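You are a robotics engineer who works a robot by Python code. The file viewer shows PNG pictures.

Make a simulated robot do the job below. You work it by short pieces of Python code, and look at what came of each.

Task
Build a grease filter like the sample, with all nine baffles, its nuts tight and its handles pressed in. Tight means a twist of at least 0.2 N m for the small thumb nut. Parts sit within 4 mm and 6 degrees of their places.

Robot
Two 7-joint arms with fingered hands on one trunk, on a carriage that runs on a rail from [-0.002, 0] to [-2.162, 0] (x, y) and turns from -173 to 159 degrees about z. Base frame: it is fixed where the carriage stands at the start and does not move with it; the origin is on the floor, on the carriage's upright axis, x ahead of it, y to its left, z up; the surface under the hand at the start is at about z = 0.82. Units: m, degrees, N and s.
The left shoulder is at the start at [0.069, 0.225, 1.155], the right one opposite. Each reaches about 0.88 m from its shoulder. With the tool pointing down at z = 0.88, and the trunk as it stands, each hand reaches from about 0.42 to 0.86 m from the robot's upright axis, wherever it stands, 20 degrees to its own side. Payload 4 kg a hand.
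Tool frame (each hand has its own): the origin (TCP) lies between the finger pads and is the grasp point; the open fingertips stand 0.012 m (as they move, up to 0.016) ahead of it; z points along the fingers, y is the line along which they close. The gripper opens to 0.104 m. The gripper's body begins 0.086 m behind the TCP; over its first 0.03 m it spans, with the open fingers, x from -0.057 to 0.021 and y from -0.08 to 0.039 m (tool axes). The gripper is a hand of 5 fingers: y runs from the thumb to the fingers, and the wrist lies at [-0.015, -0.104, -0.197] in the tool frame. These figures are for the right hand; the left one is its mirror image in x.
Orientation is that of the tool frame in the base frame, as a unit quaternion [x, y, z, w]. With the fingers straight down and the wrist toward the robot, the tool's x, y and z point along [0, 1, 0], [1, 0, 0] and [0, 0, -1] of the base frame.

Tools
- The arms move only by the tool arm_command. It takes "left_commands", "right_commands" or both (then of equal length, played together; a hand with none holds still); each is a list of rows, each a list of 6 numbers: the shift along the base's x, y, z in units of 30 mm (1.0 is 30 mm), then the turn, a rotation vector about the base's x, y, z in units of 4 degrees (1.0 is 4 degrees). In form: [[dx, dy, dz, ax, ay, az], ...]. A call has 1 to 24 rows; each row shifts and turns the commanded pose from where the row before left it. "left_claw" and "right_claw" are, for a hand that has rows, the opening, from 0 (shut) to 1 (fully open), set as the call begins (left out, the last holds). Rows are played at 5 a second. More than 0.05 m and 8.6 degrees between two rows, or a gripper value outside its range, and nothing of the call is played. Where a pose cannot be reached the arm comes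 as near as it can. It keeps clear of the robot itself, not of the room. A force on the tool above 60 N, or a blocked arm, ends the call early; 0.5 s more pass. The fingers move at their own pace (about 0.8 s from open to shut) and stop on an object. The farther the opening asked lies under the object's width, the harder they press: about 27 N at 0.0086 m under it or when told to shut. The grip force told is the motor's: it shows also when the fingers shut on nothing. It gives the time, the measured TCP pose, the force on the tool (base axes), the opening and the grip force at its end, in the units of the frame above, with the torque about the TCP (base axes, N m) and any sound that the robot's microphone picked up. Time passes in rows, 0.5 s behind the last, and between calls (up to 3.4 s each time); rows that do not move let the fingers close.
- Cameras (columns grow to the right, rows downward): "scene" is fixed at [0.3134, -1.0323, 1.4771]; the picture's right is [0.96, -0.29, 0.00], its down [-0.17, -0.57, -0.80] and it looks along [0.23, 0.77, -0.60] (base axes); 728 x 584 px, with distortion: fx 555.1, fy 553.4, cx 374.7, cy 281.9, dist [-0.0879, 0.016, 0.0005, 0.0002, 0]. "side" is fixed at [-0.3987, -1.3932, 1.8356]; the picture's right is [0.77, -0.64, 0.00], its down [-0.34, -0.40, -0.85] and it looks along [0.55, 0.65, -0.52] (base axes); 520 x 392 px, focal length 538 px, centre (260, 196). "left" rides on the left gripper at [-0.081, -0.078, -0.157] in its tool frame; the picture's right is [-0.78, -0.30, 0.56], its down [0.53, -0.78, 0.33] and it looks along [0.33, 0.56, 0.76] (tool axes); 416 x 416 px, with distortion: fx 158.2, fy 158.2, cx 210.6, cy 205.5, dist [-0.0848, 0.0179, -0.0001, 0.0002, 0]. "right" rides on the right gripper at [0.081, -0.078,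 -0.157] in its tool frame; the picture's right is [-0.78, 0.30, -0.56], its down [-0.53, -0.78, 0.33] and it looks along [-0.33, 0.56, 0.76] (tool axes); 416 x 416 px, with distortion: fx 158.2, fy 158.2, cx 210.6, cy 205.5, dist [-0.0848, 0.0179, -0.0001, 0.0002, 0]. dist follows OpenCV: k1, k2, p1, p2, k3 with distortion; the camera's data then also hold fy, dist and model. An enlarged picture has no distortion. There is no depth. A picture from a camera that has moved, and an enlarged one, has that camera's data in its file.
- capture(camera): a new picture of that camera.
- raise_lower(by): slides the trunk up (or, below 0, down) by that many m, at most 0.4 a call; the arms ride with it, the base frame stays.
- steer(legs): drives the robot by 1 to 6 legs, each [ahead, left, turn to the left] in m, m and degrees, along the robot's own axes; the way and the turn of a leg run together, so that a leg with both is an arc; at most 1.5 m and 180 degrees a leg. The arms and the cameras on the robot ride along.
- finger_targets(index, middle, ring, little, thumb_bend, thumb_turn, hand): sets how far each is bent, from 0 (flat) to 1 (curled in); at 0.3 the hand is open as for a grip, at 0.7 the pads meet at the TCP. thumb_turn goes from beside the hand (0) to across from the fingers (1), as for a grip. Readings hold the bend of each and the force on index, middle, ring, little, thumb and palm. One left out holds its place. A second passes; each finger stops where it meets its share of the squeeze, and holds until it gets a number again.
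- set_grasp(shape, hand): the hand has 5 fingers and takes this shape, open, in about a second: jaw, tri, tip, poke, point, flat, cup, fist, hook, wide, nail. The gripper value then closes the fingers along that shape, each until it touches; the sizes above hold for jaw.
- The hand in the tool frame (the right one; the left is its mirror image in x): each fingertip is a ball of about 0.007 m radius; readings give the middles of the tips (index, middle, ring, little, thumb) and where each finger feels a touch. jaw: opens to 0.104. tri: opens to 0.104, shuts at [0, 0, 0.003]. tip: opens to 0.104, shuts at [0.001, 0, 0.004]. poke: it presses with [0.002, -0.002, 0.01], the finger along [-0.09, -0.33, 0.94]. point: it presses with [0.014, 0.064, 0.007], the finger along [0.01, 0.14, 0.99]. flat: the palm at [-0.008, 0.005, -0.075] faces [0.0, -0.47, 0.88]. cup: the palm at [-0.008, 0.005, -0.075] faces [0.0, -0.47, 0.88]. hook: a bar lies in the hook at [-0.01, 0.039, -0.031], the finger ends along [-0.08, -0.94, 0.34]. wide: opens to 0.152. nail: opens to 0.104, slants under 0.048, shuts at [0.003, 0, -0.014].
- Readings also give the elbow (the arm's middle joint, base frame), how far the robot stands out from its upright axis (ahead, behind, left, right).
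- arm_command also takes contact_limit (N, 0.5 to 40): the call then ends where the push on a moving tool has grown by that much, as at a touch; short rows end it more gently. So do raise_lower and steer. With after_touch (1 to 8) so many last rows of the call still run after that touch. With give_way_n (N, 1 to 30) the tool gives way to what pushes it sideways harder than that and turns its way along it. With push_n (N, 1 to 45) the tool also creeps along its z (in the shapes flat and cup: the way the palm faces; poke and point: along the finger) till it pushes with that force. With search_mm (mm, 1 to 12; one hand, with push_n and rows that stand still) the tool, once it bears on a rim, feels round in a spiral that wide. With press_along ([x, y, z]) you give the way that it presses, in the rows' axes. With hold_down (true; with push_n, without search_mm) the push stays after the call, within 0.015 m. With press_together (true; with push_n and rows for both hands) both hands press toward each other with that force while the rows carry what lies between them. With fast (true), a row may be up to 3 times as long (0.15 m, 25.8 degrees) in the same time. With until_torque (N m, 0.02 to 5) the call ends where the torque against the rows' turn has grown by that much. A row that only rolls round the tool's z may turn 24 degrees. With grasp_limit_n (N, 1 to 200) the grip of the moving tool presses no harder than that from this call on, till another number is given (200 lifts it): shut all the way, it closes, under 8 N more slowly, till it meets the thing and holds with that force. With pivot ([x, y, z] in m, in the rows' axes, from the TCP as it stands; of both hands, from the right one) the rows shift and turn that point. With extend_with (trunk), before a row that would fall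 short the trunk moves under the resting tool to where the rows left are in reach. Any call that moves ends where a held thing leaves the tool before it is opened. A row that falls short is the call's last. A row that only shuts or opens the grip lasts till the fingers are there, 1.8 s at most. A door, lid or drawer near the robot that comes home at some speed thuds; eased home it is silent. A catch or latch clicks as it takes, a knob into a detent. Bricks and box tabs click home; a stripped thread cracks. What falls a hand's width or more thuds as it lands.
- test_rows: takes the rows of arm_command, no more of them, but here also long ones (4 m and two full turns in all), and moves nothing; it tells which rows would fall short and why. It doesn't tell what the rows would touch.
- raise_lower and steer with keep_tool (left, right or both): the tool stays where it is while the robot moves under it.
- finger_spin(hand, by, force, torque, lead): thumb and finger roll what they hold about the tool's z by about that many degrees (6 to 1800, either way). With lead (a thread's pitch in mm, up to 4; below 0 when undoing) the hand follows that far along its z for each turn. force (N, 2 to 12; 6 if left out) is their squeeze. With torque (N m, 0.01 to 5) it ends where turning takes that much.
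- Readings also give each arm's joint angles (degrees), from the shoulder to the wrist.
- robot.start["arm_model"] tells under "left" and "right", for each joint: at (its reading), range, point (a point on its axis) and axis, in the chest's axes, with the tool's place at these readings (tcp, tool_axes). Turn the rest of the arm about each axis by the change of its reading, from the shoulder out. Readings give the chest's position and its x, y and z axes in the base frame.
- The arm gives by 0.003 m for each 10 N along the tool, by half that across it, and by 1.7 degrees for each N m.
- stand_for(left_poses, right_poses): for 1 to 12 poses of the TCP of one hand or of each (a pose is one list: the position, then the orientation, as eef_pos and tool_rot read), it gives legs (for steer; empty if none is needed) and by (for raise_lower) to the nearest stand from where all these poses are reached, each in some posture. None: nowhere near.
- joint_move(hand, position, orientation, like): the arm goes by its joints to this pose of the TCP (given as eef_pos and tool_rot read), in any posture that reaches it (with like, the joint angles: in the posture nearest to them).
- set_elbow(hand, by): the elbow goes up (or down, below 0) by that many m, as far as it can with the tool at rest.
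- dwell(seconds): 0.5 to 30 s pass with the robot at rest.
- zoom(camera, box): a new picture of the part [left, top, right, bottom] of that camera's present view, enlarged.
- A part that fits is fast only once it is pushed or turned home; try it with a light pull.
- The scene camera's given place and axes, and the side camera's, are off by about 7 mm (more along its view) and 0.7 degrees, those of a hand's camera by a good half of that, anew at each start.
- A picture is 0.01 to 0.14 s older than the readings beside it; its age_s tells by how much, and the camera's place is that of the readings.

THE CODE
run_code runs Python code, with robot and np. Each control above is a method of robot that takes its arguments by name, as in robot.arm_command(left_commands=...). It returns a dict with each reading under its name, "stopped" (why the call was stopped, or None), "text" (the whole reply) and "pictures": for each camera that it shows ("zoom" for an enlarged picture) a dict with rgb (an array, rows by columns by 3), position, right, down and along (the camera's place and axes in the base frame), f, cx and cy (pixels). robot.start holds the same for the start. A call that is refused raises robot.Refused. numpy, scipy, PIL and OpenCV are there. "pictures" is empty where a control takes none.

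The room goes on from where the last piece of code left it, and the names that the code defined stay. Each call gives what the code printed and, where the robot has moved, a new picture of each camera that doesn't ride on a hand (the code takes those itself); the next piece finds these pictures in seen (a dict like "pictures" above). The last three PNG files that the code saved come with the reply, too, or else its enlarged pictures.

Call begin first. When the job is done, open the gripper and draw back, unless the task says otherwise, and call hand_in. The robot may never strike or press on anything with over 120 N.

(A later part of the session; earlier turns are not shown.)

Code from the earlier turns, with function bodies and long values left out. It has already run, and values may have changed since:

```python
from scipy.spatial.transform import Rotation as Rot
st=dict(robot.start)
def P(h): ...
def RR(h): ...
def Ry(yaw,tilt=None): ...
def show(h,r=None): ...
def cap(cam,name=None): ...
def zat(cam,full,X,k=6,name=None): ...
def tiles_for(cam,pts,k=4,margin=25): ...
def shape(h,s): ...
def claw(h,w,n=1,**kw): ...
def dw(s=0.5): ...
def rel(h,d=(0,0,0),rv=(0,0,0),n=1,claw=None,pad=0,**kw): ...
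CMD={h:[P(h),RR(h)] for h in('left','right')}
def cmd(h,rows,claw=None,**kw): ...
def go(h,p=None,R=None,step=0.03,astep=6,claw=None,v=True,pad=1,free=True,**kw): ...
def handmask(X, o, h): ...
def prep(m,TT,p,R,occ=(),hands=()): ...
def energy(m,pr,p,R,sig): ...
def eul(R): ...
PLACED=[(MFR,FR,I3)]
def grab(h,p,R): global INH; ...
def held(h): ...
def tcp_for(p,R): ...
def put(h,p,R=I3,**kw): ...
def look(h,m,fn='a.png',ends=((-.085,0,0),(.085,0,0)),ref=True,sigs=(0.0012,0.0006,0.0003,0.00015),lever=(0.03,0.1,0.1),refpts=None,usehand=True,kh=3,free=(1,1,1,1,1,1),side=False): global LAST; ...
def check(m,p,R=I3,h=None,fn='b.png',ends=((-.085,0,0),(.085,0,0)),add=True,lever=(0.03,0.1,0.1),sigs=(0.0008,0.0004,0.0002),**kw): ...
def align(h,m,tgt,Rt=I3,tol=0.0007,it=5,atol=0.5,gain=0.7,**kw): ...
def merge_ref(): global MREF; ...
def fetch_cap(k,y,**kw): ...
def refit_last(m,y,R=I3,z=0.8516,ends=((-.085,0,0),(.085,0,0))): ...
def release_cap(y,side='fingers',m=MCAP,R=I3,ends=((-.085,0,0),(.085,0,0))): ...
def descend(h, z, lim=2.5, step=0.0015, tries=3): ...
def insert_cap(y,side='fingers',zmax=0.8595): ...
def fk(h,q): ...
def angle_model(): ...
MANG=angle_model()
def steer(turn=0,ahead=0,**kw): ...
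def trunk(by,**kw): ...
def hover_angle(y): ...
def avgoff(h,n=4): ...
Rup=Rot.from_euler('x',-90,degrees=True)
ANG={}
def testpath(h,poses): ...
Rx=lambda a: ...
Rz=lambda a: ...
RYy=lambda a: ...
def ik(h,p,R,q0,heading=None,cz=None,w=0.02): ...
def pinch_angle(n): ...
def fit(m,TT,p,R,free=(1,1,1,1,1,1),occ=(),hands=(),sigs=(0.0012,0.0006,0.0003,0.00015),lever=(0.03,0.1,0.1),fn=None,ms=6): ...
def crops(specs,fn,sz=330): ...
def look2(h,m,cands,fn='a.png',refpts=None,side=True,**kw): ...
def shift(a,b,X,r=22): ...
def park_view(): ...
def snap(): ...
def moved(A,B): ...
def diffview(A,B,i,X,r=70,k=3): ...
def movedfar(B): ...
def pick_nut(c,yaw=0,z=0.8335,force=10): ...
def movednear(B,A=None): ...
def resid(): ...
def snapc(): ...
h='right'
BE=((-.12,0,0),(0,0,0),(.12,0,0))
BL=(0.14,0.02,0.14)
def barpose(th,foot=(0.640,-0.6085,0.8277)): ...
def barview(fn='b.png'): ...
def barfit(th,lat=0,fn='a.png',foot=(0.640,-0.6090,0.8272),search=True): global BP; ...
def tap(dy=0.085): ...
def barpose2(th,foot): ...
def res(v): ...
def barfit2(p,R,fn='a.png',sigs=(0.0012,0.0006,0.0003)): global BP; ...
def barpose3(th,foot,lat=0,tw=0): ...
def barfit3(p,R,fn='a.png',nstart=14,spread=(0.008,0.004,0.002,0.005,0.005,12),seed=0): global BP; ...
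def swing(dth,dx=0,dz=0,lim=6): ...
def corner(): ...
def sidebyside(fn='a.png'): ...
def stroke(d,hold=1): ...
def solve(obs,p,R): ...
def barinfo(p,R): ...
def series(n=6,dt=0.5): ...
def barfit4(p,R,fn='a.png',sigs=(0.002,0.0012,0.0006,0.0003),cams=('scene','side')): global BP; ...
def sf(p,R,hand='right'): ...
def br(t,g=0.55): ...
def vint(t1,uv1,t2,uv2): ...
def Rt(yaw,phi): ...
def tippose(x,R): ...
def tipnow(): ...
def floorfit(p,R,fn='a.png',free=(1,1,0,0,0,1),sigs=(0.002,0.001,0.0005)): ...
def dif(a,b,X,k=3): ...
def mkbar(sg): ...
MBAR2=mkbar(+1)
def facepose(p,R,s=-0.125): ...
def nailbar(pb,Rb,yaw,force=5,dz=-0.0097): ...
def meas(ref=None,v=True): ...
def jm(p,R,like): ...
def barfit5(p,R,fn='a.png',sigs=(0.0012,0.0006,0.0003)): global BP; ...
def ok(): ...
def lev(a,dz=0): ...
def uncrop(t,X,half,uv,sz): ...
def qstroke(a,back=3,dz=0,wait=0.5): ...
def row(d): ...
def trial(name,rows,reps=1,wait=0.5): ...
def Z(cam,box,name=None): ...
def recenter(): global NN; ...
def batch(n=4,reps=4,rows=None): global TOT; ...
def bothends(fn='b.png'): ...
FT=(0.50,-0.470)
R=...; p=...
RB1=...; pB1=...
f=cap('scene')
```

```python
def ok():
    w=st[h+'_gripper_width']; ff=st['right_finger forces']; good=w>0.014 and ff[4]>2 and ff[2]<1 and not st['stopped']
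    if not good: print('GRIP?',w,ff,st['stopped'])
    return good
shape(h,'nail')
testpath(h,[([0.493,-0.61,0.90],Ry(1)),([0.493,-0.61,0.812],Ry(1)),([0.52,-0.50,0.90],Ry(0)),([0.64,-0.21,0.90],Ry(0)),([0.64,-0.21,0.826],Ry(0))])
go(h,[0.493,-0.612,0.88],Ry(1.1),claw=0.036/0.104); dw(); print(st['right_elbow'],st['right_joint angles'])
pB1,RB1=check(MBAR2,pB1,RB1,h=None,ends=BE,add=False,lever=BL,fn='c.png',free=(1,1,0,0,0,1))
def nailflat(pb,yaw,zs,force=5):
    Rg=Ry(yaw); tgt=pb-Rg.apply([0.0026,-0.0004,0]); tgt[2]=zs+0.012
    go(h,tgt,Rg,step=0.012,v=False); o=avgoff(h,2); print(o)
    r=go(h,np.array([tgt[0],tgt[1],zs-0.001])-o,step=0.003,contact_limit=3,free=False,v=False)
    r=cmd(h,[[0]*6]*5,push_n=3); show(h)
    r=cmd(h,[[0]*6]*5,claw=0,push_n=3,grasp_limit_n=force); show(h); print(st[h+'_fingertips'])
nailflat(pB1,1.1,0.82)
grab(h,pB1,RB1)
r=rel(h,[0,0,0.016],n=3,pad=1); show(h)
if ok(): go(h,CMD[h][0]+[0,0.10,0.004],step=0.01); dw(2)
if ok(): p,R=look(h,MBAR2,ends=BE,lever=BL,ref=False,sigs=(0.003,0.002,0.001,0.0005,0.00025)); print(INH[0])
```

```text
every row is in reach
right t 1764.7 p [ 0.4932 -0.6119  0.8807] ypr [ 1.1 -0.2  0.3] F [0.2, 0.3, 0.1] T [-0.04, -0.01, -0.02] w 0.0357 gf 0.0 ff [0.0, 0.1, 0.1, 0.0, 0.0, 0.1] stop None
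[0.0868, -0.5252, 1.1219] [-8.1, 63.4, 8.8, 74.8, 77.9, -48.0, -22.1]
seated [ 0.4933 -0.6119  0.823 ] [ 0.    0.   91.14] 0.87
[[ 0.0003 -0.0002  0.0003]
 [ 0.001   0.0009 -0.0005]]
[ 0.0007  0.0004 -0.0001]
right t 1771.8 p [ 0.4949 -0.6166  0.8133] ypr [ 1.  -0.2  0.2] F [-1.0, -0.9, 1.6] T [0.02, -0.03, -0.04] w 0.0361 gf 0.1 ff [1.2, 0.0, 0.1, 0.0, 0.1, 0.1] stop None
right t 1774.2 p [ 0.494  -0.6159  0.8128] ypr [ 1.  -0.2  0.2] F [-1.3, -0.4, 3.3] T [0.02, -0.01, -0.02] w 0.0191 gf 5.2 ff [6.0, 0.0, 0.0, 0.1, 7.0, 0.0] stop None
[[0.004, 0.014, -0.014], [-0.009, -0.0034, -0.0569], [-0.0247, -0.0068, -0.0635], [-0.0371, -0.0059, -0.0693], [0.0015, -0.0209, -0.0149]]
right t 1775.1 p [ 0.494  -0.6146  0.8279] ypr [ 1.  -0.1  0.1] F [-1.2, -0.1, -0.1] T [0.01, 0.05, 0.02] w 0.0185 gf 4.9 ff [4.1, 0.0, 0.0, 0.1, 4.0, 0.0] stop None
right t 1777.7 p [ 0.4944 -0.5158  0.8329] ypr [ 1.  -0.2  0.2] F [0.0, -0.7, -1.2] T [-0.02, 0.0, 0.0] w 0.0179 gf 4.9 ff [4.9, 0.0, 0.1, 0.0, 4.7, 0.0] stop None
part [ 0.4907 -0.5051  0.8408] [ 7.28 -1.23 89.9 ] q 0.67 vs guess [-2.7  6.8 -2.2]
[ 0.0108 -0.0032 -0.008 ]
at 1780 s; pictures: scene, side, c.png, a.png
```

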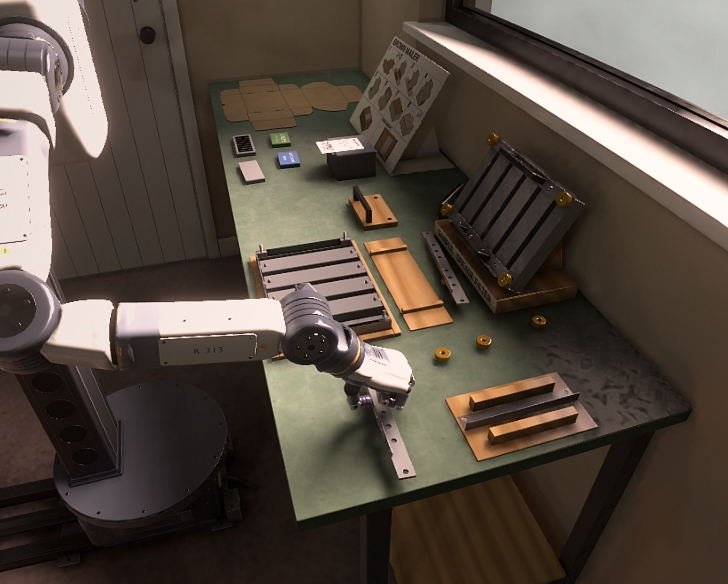

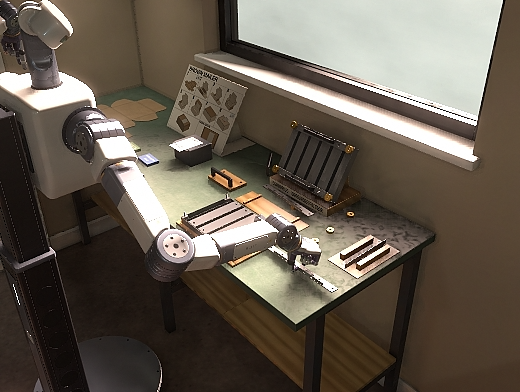

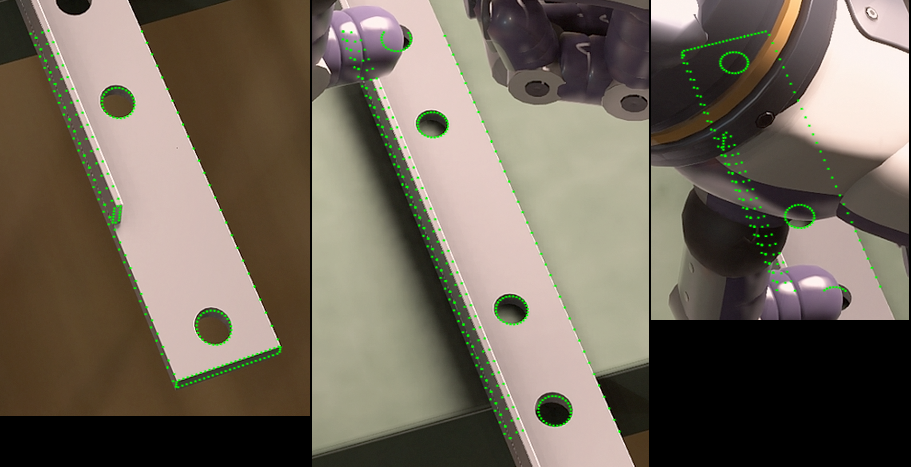

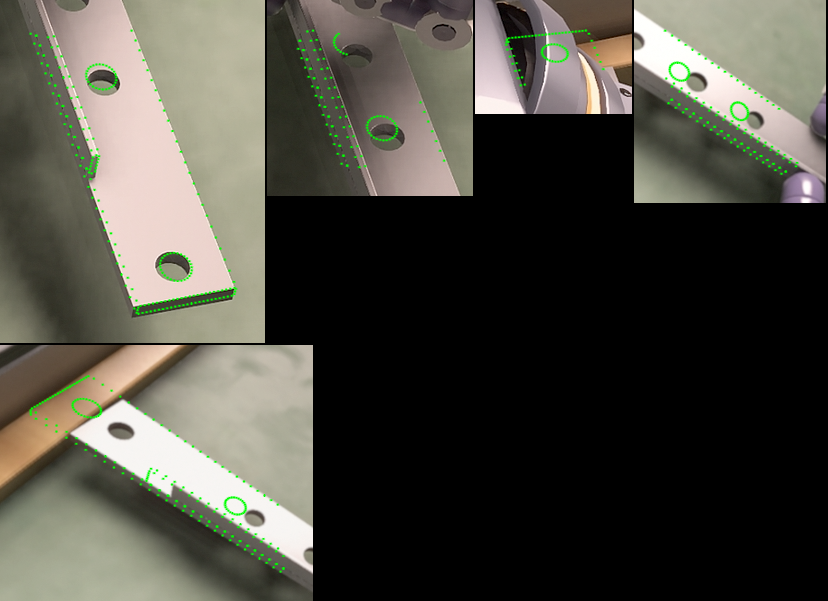

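```python
go(h,CMD[h][0]+[0,-0.012,0.004],step=0.006,v=False)
if ok(): go(h,CMD[h][0]+[0,0,0.065],step=0.01); dw()
def lookbar(m=None,tilts=np.arange(-12,12.1,1),fn='a.png',sigs=(0.001,0.0005,0.00025),side=True):
    m=m or MBAR2
    p,R=held(h); E=[R.apply(e)+p for e in ((-.12,0,0),(-.05,0,0),(.05,0,0),(.12,0,0))]
    TT=tiles_for('scene',E,k=5,margin=60)+tiles_for(h,E,k=3,margin=45)+(tiles_for('side',E,k=5,margin=40) if side else [])
    pr=prep(m,TT,p,R,PLACED,[h]); best=(-1e9,)
    for t in tilts:
        for ds in np.arange(-.006,.0061,.002):
            for dz in (-.002,0,.002):
                for yw in (-2,0,2):
                    Rr=R*Rot.from_rotvec(np.radians([0,t,yw])); pp=p+R.apply([ds,0,dz]); e=energy(m,pr,pp,Rr,0.0012)
                    if e>best[0]: best=(e,pp,Rr)
    p2,R2,q=fit(m,TT,best[1],best[2],hands=[h],occ=PLACED,lever=BL,sigs=sigs,fn=fn); print('bar',p2,eul(R2),'q',round(q,2)); grab(h,p2,R2); print('in hand',INH[0]); return p2,R2
grab(h,P(h)+RR(h).apply([0.006,-0.001,-0.008]),Rz(91))
p,R=lookbar()
```

```text
right t 1782.9 p [ 0.494  -0.5278  0.9004] ypr [ 1.  -0.1  0.2] F [0.2, 0.5, -0.1] T [0.03, 0.01, 0.0] w 0.0184 gf 5.3 ff [4.5, 0.1, 0.0, 0.0, 4.6, 0.0] stop None
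bar [ 0.4903 -0.5243  0.9109] [ 2.05  3.47 91.25] q 1.07
in hand [ 0.0034 -0.0038 -0.0097]
at 1783 s; pictures: scene, side, a.png
```

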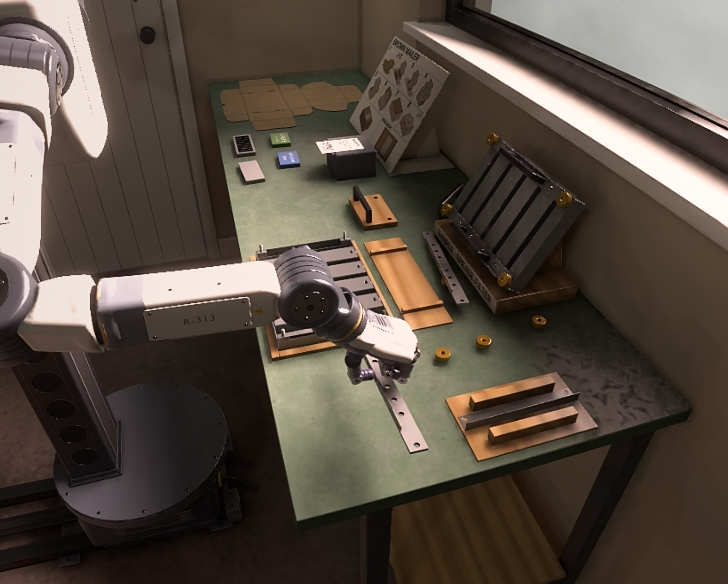

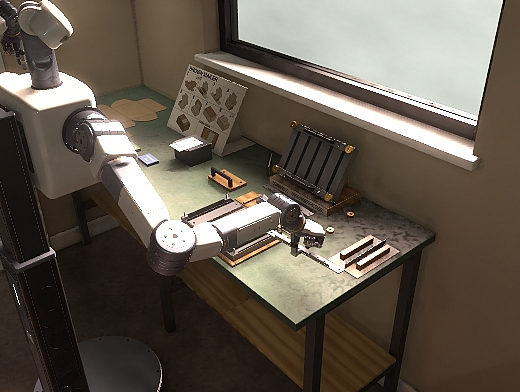

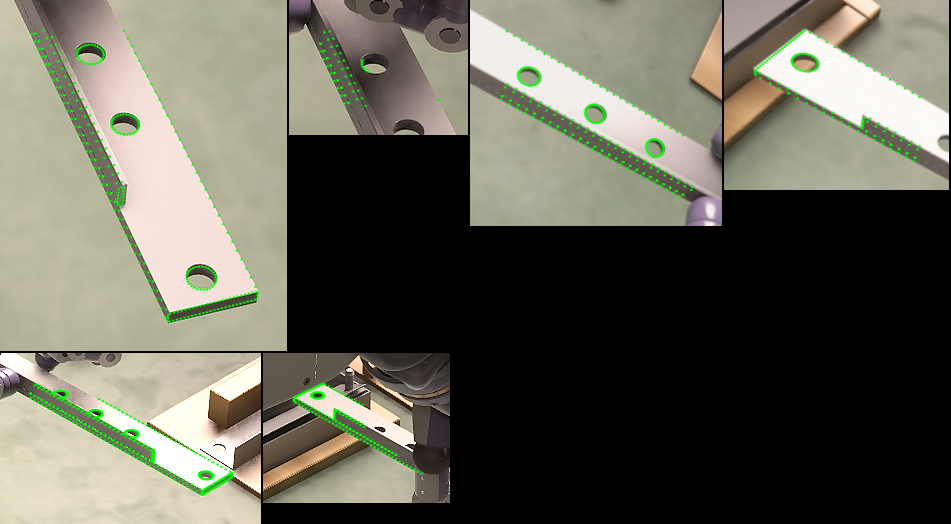

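```python
testpath(h,[tcp_for(np.array([0.645,-0.21,0.91]),Rz(90)),tcp_for(np.array([0.645,-0.21,0.838]),Rz(90))])
put(h,[0.60,-0.35,0.915],Rz(90),step=0.018,astep=2,v=False)
if ok(): put(h,[0.645,-0.21,0.91],Rz(90),step=0.018,astep=2,v=False)
if ok(): put(h,[0.645,-0.21,0.86],Rz(90),step=0.01); dw(); print(st['right_joint angles'])
p,R=lookbar(tilts=np.arange(-4,4.1,1))
if ok():
    put(h,[0.645,-0.21,0.8383],Rz(90),step=0.004,astep=1,free=False,contact_limit=3)
    claw(h,0.038,3); go(h,CMD[h][0]+[0,0,0.07],step=0.012,v=False)
    pB1,RB1=check(MBAR2,np.array([0.645,-0.21,0.838]),Rz(90),h=h,ends=BE,add=False,lever=BL,fn='b.png',free=(1,1,0,0,0,1),sigs=(0.003,0.002,0.001,0.0005,0.00025))
```

```text
every row is in reach
right t 1790.2 p [ 0.65   -0.2124  0.8512] ypr [-0.3 -2.2  3.6] F [-0.6, -0.3, -0.5] T [-0.01, 0.02, -0.03] w 0.0185 gf 4.9 ff [5.4, 0.1, 0.0, 0.0, 5.5, 0.0] stop None
[27.2, 26.0, -26.7, 84.6, 20.2, -62.2, 27.8]
bar [ 0.6458 -0.2104  0.8601] [ 1.37  1.04 90.06] q 0.95
in hand [ 0.0028 -0.0033 -0.0095]
right t 1792.3 p [ 0.6471 -0.211   0.8277] ypr [-0.3 -3.3  4.9] F [-0.6, -0.5, 0.0] T [0.02, 0.0, 0.0] w 0.0178 gf 5.1 ff [5.2, 0.0, 0.0, 0.1, 5.4, 0.1] stop None
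seated [ 0.6441 -0.2111  0.838 ] [ 0.    0.   88.85] 0.89
at 1795 s; pictures: scene, side, a.png, b.png
```

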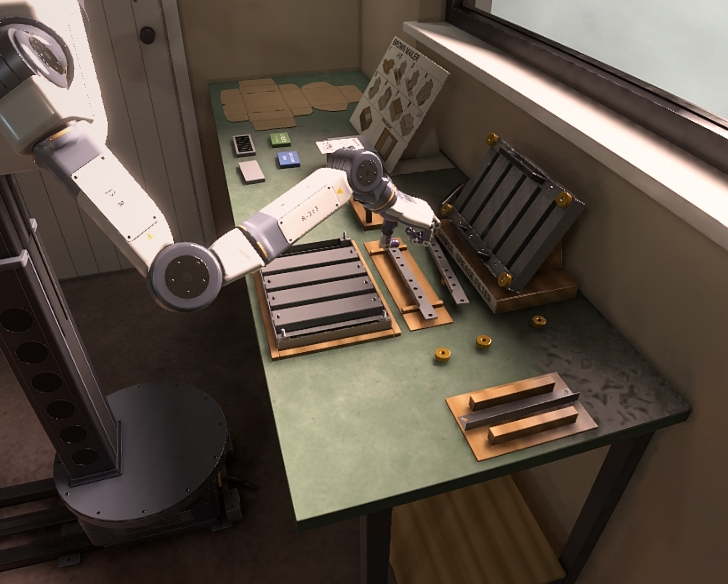

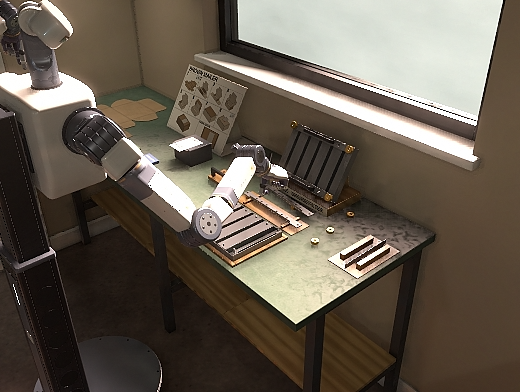

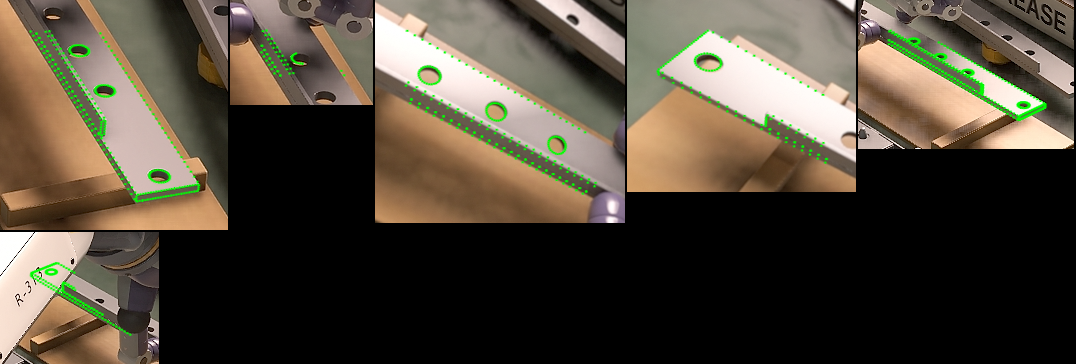

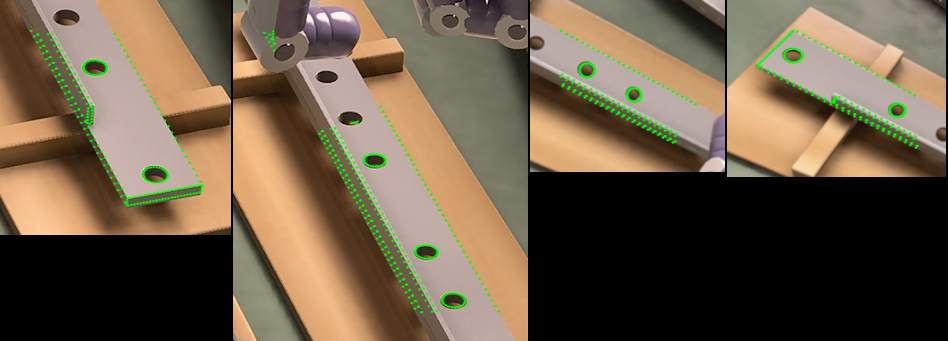

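```python
go(h,[0.62,-0.35,0.93],Ry(-20),v=False); shape(h,'tip')
testpath(h,[([0.607,-0.593,0.90],Ry(-90)),([0.607,-0.593,0.84],Ry(-90)),([0.375,-0.575,0.84],Ry(-90))])
go(h,[0.607,-0.593,0.90],Ry(-90),claw=0.012/0.104,grasp_limit_n=15); dw(); print(st['right_elbow'],st['right_joint angles'],st[h+'_fingertips'])
pA=np.array([0.6955,-0.573,0.826]); RA=Rx(180)
E=[pA+[-.085,-0.01,0],pA+[.085,-0.01,0]]
TT=tiles_for('scene',E,k=6,margin=70)+tiles_for(h,E,k=3,margin=45)+tiles_for('side',E,k=6,margin=40)
pA,RA,q=fit(MANG,TT,pA,RA,free=(1,1,0,0,0,1),hands=[h],fn='a.png',sigs=(0.002,0.001,0.0005,0.00025)); print(pA,eul(RA),q)
print('flange at near end',pA+RA.apply([-0.088,0.0195,-0.011]),'plate edge',pA+RA.apply([-0.07,-0.007,0]),pA+RA.apply([0.07,-0.007,0]))
```

```text
every row is in reach
right t 1801.3 p [ 0.6044 -0.5917  0.8992] ypr [-90.2  -0.    0.1] F [-0.1, -0.5, 0.5] T [0.01, 0.05, 0.0] w 0.0122 gf 0.1 ff [0.1, 0.0, 0.1, 0.0, 0.1, 0.0] stop None
[0.2825, -0.4078, 1.0778] [40.6, 35.1, -6.7, 54.3, -4.9, -88.1, 75.6] [[0.0008, 0.0131, 0.0034], [-0.0084, -0.0045, -0.047], [-0.0252, -0.0066, -0.0554], [-0.036, -0.0087, -0.061], [0.0002, -0.0135, 0.0033]]
[ 0.6917 -0.5722  0.826 ] [180.     0.     0.82] 0.8340337795325263
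flange at near end [ 0.604  -0.5929  0.837 ] plate edge [ 0.6216 -0.5662  0.826 ] [ 0.7616 -0.5642  0.826 ]
at 1802 s; pictures: scene, side, a.png
```

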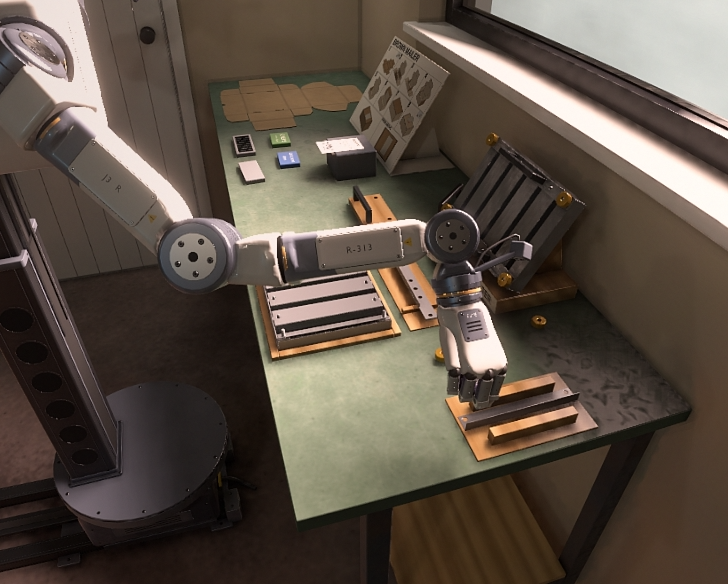

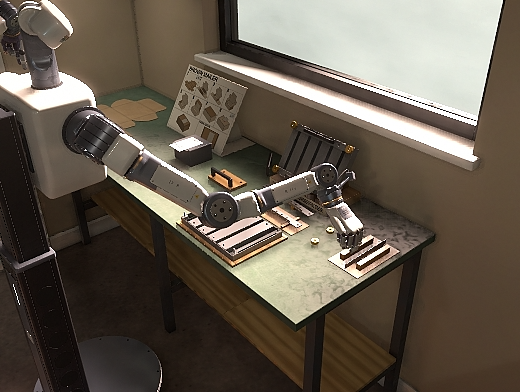

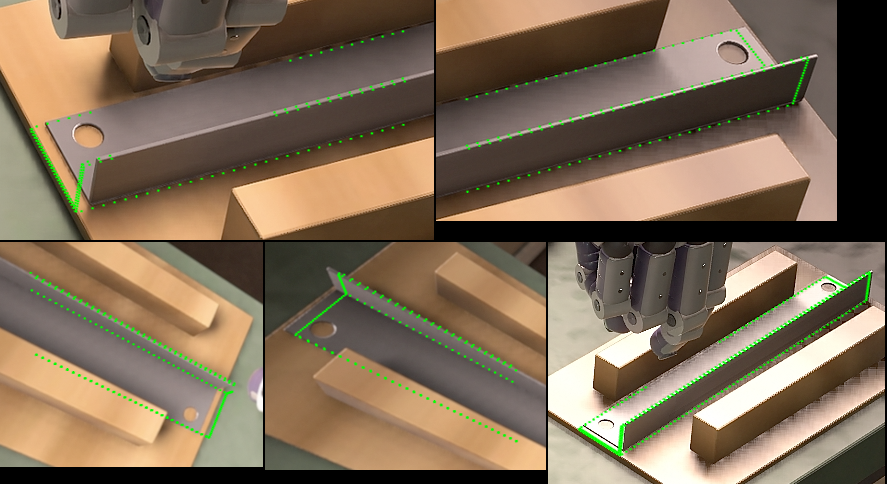

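```python
pA[0]=0.6957
go(h,[0.6095,-0.594,0.862],Ry(-90),step=0.012,v=False); o=avgoff(h,3); print(o)
r=go(h,np.array([0.6095,-0.594,0.8405])-o,step=0.002,contact_limit=2.5,free=False)
if not(r['stopped'] and P(h)[2]>0.843):
    claw(h,0.0,4,grasp_limit_n=15); show(h); print(st[h+'_fingertips'])
    go(h,CMD[h][0]+[0,-0.002,0.006],step=0.002,free=False); dw()
f=cap('scene'); a=zat('scene',f,np.array([0.62,-0.585,0.835]),6,'a.png'); b=zat('scene',f,np.array([0.77,-0.585,0.835]),6,'b.png')
```

```text
[[ 0.0003 -0.0009  0.0018]
 [ 0.0004 -0.0014  0.0003]
 [-0.0011 -0.0018  0.0001]]
[-0.0001 -0.0014  0.0008]
right t 1809.4 p [ 0.6103 -0.5945  0.8401] ypr [-90.1  -0.    0.1] F [0.0, 0.8, 0.4] T [0.02, -0.06, 0.0] w 0.0122 gf 0.1 ff [0.0, 0.1, 0.1, 0.0, 0.0, 0.0] stop None
right t 1810.9 p [ 0.6101 -0.5943  0.8397] ypr [-90.1  -0.    0.1] F [0.6, -0.2, 0.4] T [0.0, 0.0, 0.0] w 0.0001 gf 15.5 ff [14.8, 0.0, 0.1, 0.0, 14.7, 0.0] stop None
[[0.0012, 0.0067, 0.0043], [-0.0084, -0.0037, -0.0525], [-0.0255, -0.0079, -0.0606], [-0.0358, -0.0084, -0.0657], [0.0002, -0.0026, 0.0031]]
right t 1812.1 p [ 0.6094 -0.596   0.8441] ypr [-90.1  -0.    0.1] F [-1.1, -0.2, -0.1] T [-0.03, 0.0, 0.0] w 0.0001 gf 14.9 ff [14.8, 0.0, 0.0, 0.0, 14.6, 0.1] stop None
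at 1813 s; pictures: scene, side, a.png, b.png
```

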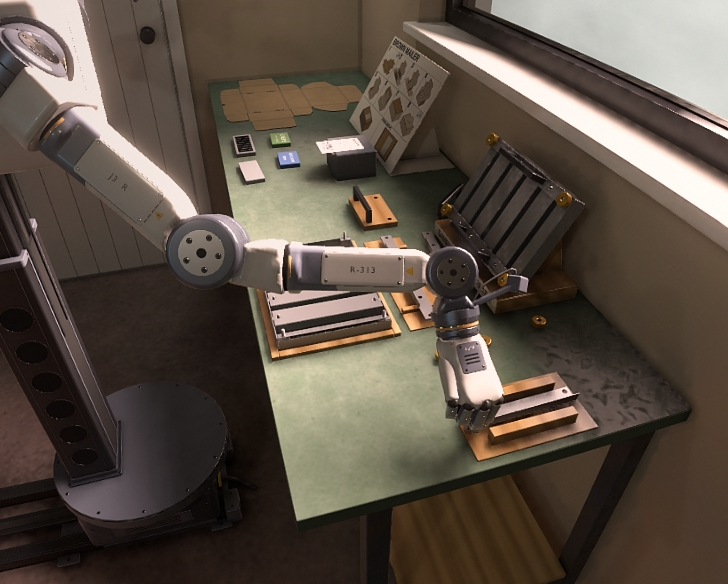

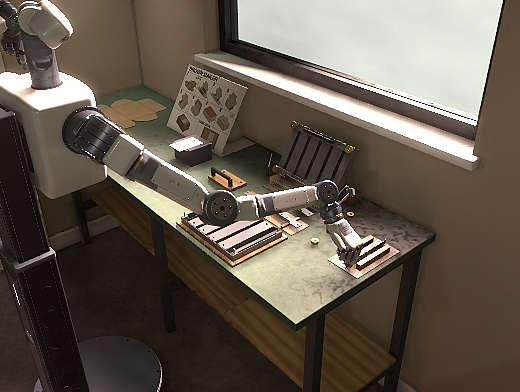

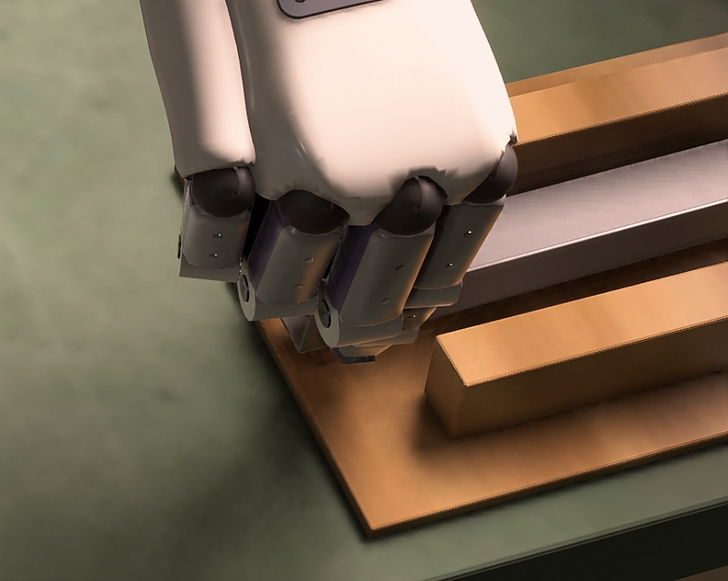

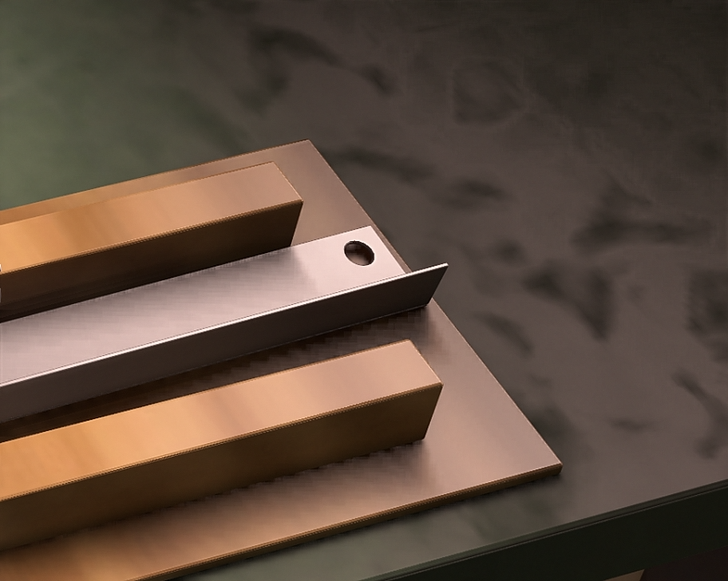

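```python
def okp():
    ff=st['right_finger forces']; good=ff[4]>5 and ff[0]>5 and not st['stopped']
    if not good: print('GRIP?',ff,st['stopped'])
    return good
go(h,CMD[h][0]+[0,-0.002,0.006],step=0.003,free=False,v=False); dw()
f=cap('scene'); b=zat('scene',f,np.array([0.77,-0.585,0.835]),6,'b.png')
r=go(h,CMD[h][0]+[-0.09,0,0.0],step=0.005,free=False,contact_limit=3); dw()
f=cap('scene'); a=zat('scene',f,np.array([0.62,-0.585,0.835]),4,'a.png')
```

```text
right t 1818.1 p [ 0.5202 -0.5977  0.8511] ypr [-90.1  -0.    0.1] F [0.8, -0.3, 0.4] T [0.0, 0.0, -0.02] w 0.0001 gf 15.4 ff [14.9, 0.0, 0.0, 0.0, 14.9, 0.0] stop None
at 1819 s; pictures: scene, side, b.png, a.png
```

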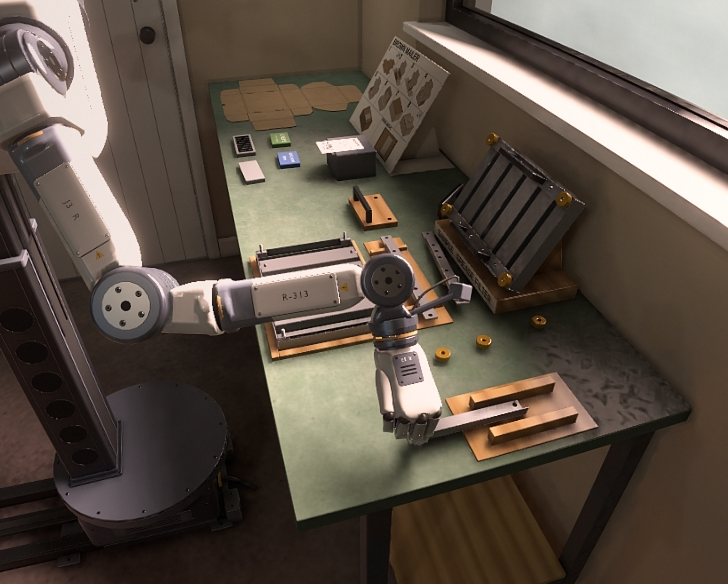

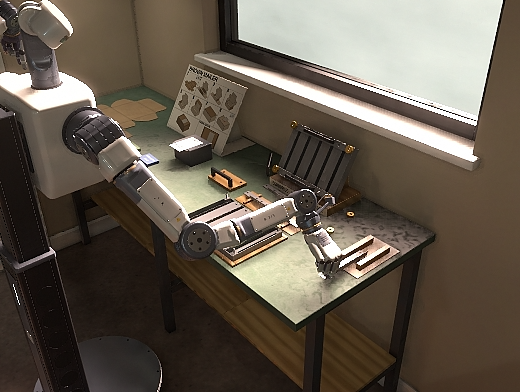

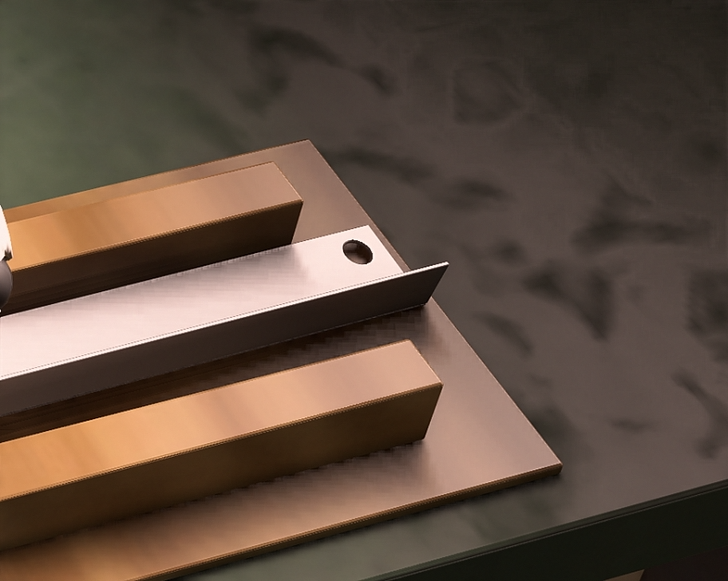

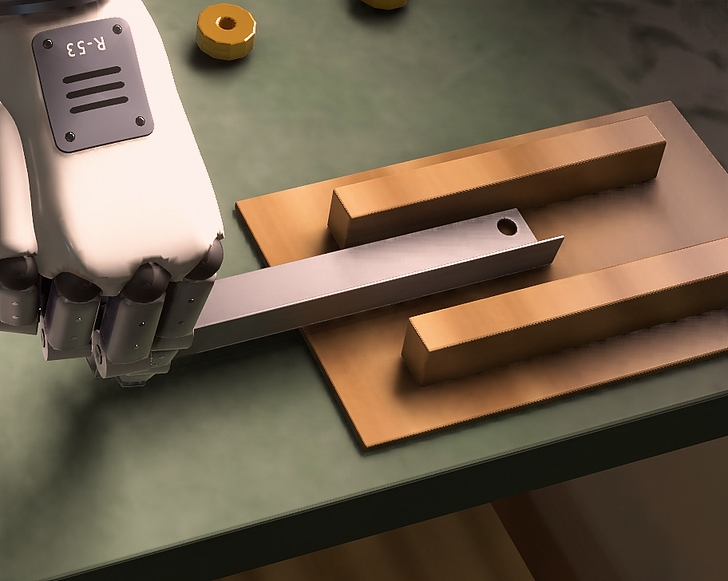

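```python
z0=CMD[h][0][2]-P(h)[2]
r=go(h,[0.44,-0.590,0.842+z0],step=0.006,free=False,contact_limit=3,v=False)
if okp(): r=go(h,[0.385,-0.575,0.838+z0],step=0.005,free=False,contact_limit=3,v=False)
if okp(): r=go(h,[0.382,-0.572,0.8348+z0],step=0.002,free=False,contact_limit=2.5)
claw(h,0.016,3); go(h,CMD[h][0]+[0,0,0.05],step=0.008,v=False); go(h,[0.47,-0.56,0.90],v=False); dw()
f=cap('scene'); a=zat('scene',f,np.array([0.47,-0.57,0.83]),3,'a.png')
```

```text
right t 1826.2 p [ 0.3811 -0.5715  0.8374] ypr [-90.1  -0.    0.1] F [0.2, -0.6, -1.4] T [-0.01, 0.03, -0.01] w 0.0001 gf 14.2 ff [14.7, 0.0, 0.0, 0.0, 14.5, 0.0] stop None
at 1832 s; pictures: scene, side, a.png
```

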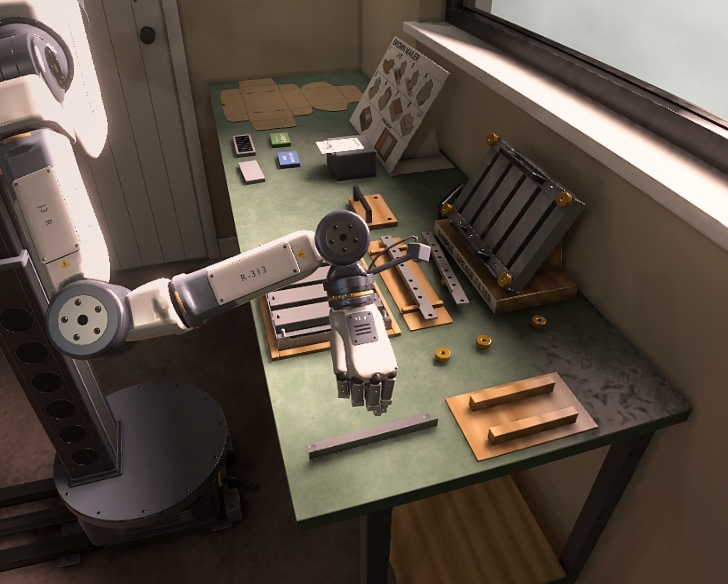

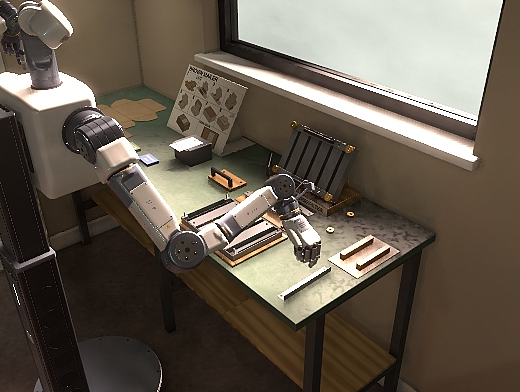

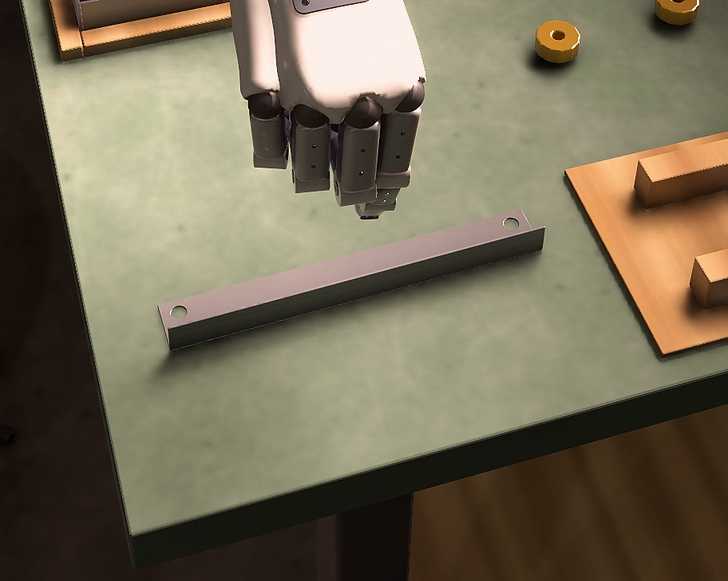

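```python
import inspect
show('right'); show('left')
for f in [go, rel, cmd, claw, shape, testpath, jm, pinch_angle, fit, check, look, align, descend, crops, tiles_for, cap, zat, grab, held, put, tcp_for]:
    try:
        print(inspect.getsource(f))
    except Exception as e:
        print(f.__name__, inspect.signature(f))
```

```text
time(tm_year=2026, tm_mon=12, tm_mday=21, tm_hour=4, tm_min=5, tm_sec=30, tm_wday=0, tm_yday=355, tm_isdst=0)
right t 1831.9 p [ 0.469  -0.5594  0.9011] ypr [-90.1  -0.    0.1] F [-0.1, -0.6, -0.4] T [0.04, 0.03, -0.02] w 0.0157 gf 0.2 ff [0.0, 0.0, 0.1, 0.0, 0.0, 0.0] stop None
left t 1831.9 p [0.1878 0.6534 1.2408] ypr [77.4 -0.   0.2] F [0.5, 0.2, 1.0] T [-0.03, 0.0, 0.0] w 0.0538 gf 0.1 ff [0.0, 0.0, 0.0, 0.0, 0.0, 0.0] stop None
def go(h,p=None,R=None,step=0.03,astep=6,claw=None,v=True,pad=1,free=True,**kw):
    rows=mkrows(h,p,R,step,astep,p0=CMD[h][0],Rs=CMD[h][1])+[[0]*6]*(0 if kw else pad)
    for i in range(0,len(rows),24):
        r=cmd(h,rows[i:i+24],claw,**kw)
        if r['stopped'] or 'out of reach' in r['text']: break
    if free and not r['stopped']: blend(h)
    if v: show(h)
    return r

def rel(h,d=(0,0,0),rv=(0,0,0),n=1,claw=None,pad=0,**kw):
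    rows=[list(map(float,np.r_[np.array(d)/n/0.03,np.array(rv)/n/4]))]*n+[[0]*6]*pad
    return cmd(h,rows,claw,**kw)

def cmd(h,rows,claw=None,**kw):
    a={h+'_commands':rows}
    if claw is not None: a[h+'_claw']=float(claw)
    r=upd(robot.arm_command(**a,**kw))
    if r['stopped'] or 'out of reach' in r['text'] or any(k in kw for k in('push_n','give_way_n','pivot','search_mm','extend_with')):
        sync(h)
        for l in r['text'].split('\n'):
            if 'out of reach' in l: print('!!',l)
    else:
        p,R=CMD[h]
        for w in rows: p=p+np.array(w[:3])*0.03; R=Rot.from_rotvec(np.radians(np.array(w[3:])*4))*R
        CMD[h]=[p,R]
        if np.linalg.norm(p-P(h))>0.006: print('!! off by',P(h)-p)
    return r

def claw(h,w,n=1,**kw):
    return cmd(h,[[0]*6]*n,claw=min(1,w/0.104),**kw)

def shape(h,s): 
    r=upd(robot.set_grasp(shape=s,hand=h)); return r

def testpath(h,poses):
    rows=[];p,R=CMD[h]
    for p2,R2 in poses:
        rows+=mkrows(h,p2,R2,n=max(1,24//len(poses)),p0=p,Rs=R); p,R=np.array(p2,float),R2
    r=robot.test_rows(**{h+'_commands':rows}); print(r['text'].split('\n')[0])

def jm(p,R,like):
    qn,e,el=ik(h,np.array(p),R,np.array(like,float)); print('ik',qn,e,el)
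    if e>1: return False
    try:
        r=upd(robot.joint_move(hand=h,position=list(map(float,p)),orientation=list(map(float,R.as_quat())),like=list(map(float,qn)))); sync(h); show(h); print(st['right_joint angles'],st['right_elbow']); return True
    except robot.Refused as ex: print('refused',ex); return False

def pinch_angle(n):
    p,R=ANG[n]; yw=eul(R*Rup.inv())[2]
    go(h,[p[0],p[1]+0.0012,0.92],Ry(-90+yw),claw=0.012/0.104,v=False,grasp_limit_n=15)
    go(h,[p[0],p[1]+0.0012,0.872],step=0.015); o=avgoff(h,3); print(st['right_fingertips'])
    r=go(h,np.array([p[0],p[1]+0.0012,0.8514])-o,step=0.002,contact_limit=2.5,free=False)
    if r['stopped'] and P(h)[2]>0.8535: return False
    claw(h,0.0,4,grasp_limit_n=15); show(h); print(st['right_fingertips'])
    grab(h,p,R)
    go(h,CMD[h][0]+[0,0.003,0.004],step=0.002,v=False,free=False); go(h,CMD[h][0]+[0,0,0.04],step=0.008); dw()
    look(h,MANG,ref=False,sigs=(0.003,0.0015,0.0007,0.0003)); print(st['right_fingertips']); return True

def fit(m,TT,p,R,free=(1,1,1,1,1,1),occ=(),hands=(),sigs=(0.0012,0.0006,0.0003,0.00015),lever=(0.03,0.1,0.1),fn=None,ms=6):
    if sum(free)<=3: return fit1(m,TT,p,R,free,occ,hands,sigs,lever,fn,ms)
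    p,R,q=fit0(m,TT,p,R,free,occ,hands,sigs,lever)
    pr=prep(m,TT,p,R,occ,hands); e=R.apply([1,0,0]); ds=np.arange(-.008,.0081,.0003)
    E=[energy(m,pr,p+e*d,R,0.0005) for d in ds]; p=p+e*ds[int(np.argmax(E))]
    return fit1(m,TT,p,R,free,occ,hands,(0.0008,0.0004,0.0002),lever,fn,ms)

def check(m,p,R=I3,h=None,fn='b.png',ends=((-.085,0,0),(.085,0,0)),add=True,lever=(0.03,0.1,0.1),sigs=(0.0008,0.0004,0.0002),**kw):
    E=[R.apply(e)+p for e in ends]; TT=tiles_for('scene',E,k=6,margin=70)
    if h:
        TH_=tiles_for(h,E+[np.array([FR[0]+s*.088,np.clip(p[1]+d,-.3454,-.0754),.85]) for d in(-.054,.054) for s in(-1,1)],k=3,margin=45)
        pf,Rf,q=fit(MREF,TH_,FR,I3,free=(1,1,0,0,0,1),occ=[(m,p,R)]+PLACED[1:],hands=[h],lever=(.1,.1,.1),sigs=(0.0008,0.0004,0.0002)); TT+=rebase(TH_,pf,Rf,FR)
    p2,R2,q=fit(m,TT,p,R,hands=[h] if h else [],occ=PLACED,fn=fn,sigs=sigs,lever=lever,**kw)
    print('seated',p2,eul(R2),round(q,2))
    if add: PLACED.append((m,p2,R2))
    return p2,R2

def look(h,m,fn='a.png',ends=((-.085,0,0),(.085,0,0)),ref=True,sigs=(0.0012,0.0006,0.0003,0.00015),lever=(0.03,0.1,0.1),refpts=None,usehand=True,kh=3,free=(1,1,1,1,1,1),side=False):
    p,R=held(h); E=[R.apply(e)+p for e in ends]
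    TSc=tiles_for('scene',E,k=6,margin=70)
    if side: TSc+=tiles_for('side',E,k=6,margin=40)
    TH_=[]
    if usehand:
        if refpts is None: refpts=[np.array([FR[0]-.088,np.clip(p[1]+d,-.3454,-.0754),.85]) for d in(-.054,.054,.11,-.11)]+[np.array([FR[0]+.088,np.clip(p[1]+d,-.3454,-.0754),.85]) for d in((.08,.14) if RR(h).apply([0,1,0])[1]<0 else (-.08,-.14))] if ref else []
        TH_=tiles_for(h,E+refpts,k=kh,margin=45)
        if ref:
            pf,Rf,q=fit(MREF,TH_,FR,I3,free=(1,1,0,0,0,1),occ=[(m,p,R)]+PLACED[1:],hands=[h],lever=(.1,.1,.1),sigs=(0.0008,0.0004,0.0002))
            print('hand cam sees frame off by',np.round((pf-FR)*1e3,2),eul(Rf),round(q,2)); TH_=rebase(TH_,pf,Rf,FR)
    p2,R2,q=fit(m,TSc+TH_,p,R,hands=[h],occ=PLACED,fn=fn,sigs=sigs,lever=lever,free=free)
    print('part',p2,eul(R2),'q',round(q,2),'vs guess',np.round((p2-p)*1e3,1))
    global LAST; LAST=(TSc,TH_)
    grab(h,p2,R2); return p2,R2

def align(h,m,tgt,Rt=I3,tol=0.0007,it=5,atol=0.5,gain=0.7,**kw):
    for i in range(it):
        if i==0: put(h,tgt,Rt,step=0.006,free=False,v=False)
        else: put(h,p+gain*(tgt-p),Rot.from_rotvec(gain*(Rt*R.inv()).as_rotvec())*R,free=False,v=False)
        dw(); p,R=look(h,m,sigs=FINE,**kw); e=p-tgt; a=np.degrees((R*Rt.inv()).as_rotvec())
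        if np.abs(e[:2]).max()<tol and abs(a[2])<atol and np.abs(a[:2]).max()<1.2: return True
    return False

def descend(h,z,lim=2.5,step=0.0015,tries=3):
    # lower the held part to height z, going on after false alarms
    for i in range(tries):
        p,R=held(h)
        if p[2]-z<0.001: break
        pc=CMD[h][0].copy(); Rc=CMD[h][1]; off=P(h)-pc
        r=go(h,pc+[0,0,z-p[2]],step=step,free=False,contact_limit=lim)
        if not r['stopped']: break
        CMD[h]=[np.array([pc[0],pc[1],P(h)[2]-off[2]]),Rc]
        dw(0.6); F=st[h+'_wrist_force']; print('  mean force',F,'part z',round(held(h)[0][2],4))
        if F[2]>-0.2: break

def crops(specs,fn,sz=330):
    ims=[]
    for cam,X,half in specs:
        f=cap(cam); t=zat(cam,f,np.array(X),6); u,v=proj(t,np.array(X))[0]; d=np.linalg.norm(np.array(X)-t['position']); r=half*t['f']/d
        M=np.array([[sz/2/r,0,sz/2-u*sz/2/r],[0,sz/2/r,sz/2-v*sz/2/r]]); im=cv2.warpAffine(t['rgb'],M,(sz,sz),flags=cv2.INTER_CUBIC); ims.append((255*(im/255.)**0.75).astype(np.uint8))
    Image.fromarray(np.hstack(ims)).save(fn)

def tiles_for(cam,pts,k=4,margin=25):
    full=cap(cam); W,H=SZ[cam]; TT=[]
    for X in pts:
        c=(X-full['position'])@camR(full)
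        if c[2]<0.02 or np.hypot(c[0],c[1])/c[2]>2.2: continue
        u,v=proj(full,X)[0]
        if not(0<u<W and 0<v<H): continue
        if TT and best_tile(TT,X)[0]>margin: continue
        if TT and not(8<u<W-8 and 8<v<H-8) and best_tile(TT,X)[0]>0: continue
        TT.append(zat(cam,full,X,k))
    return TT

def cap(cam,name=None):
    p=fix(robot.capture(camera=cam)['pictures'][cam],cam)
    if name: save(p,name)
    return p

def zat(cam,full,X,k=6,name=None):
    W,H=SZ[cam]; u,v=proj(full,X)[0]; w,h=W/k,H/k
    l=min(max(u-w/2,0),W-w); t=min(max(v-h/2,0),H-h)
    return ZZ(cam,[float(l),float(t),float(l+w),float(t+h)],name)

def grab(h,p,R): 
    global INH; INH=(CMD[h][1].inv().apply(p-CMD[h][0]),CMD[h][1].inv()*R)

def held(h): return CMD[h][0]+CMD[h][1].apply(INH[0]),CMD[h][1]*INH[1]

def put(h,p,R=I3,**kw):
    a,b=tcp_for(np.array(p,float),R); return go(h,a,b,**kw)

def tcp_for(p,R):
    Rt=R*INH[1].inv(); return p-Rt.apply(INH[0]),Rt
at 1832 s; pictures: none, as the robot has not moved
```

```python
h='right'
p0=np.array([0.467,-0.555,0.820]); R0=Rx(180)
E=[p0+[s*0.085,0,0] for s in (-1,0,1)]
TT=tiles_for('scene',E,k=6,margin=70)+tiles_for('side',E,k=6,margin=40)+tiles_for('right',E,k=3,margin=45)
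pa,Ra,q=fit(MANG,TT,p0,R0,hands=['right'],sigs=(0.004,0.002,0.001,0.0005,0.0003),fn='a.png')
print(pa,eul(Ra*R0.inv()),q)
cap('scene','b.png'); cap('right','c.png')
print(Rup.as_matrix(), st['right_fingertips'])
```

```text
[ 0.4678 -0.5515  0.8217] [0.68 0.61 1.88] 0.913740303255796
[[ 1. -0.  0.]
 [ 0.  0.  1.]
 [-0. -1.  0.]] [[-0.0003, 0.0151, 0.0046], [-0.0092, -0.0039, -0.0468], [-0.0253, -0.007, -0.055], [-0.0367, -0.0084, -0.0625], [0.0014, -0.0165, 0.0025]]
at 1832 s; pictures: a.png, b.png, c.png
```

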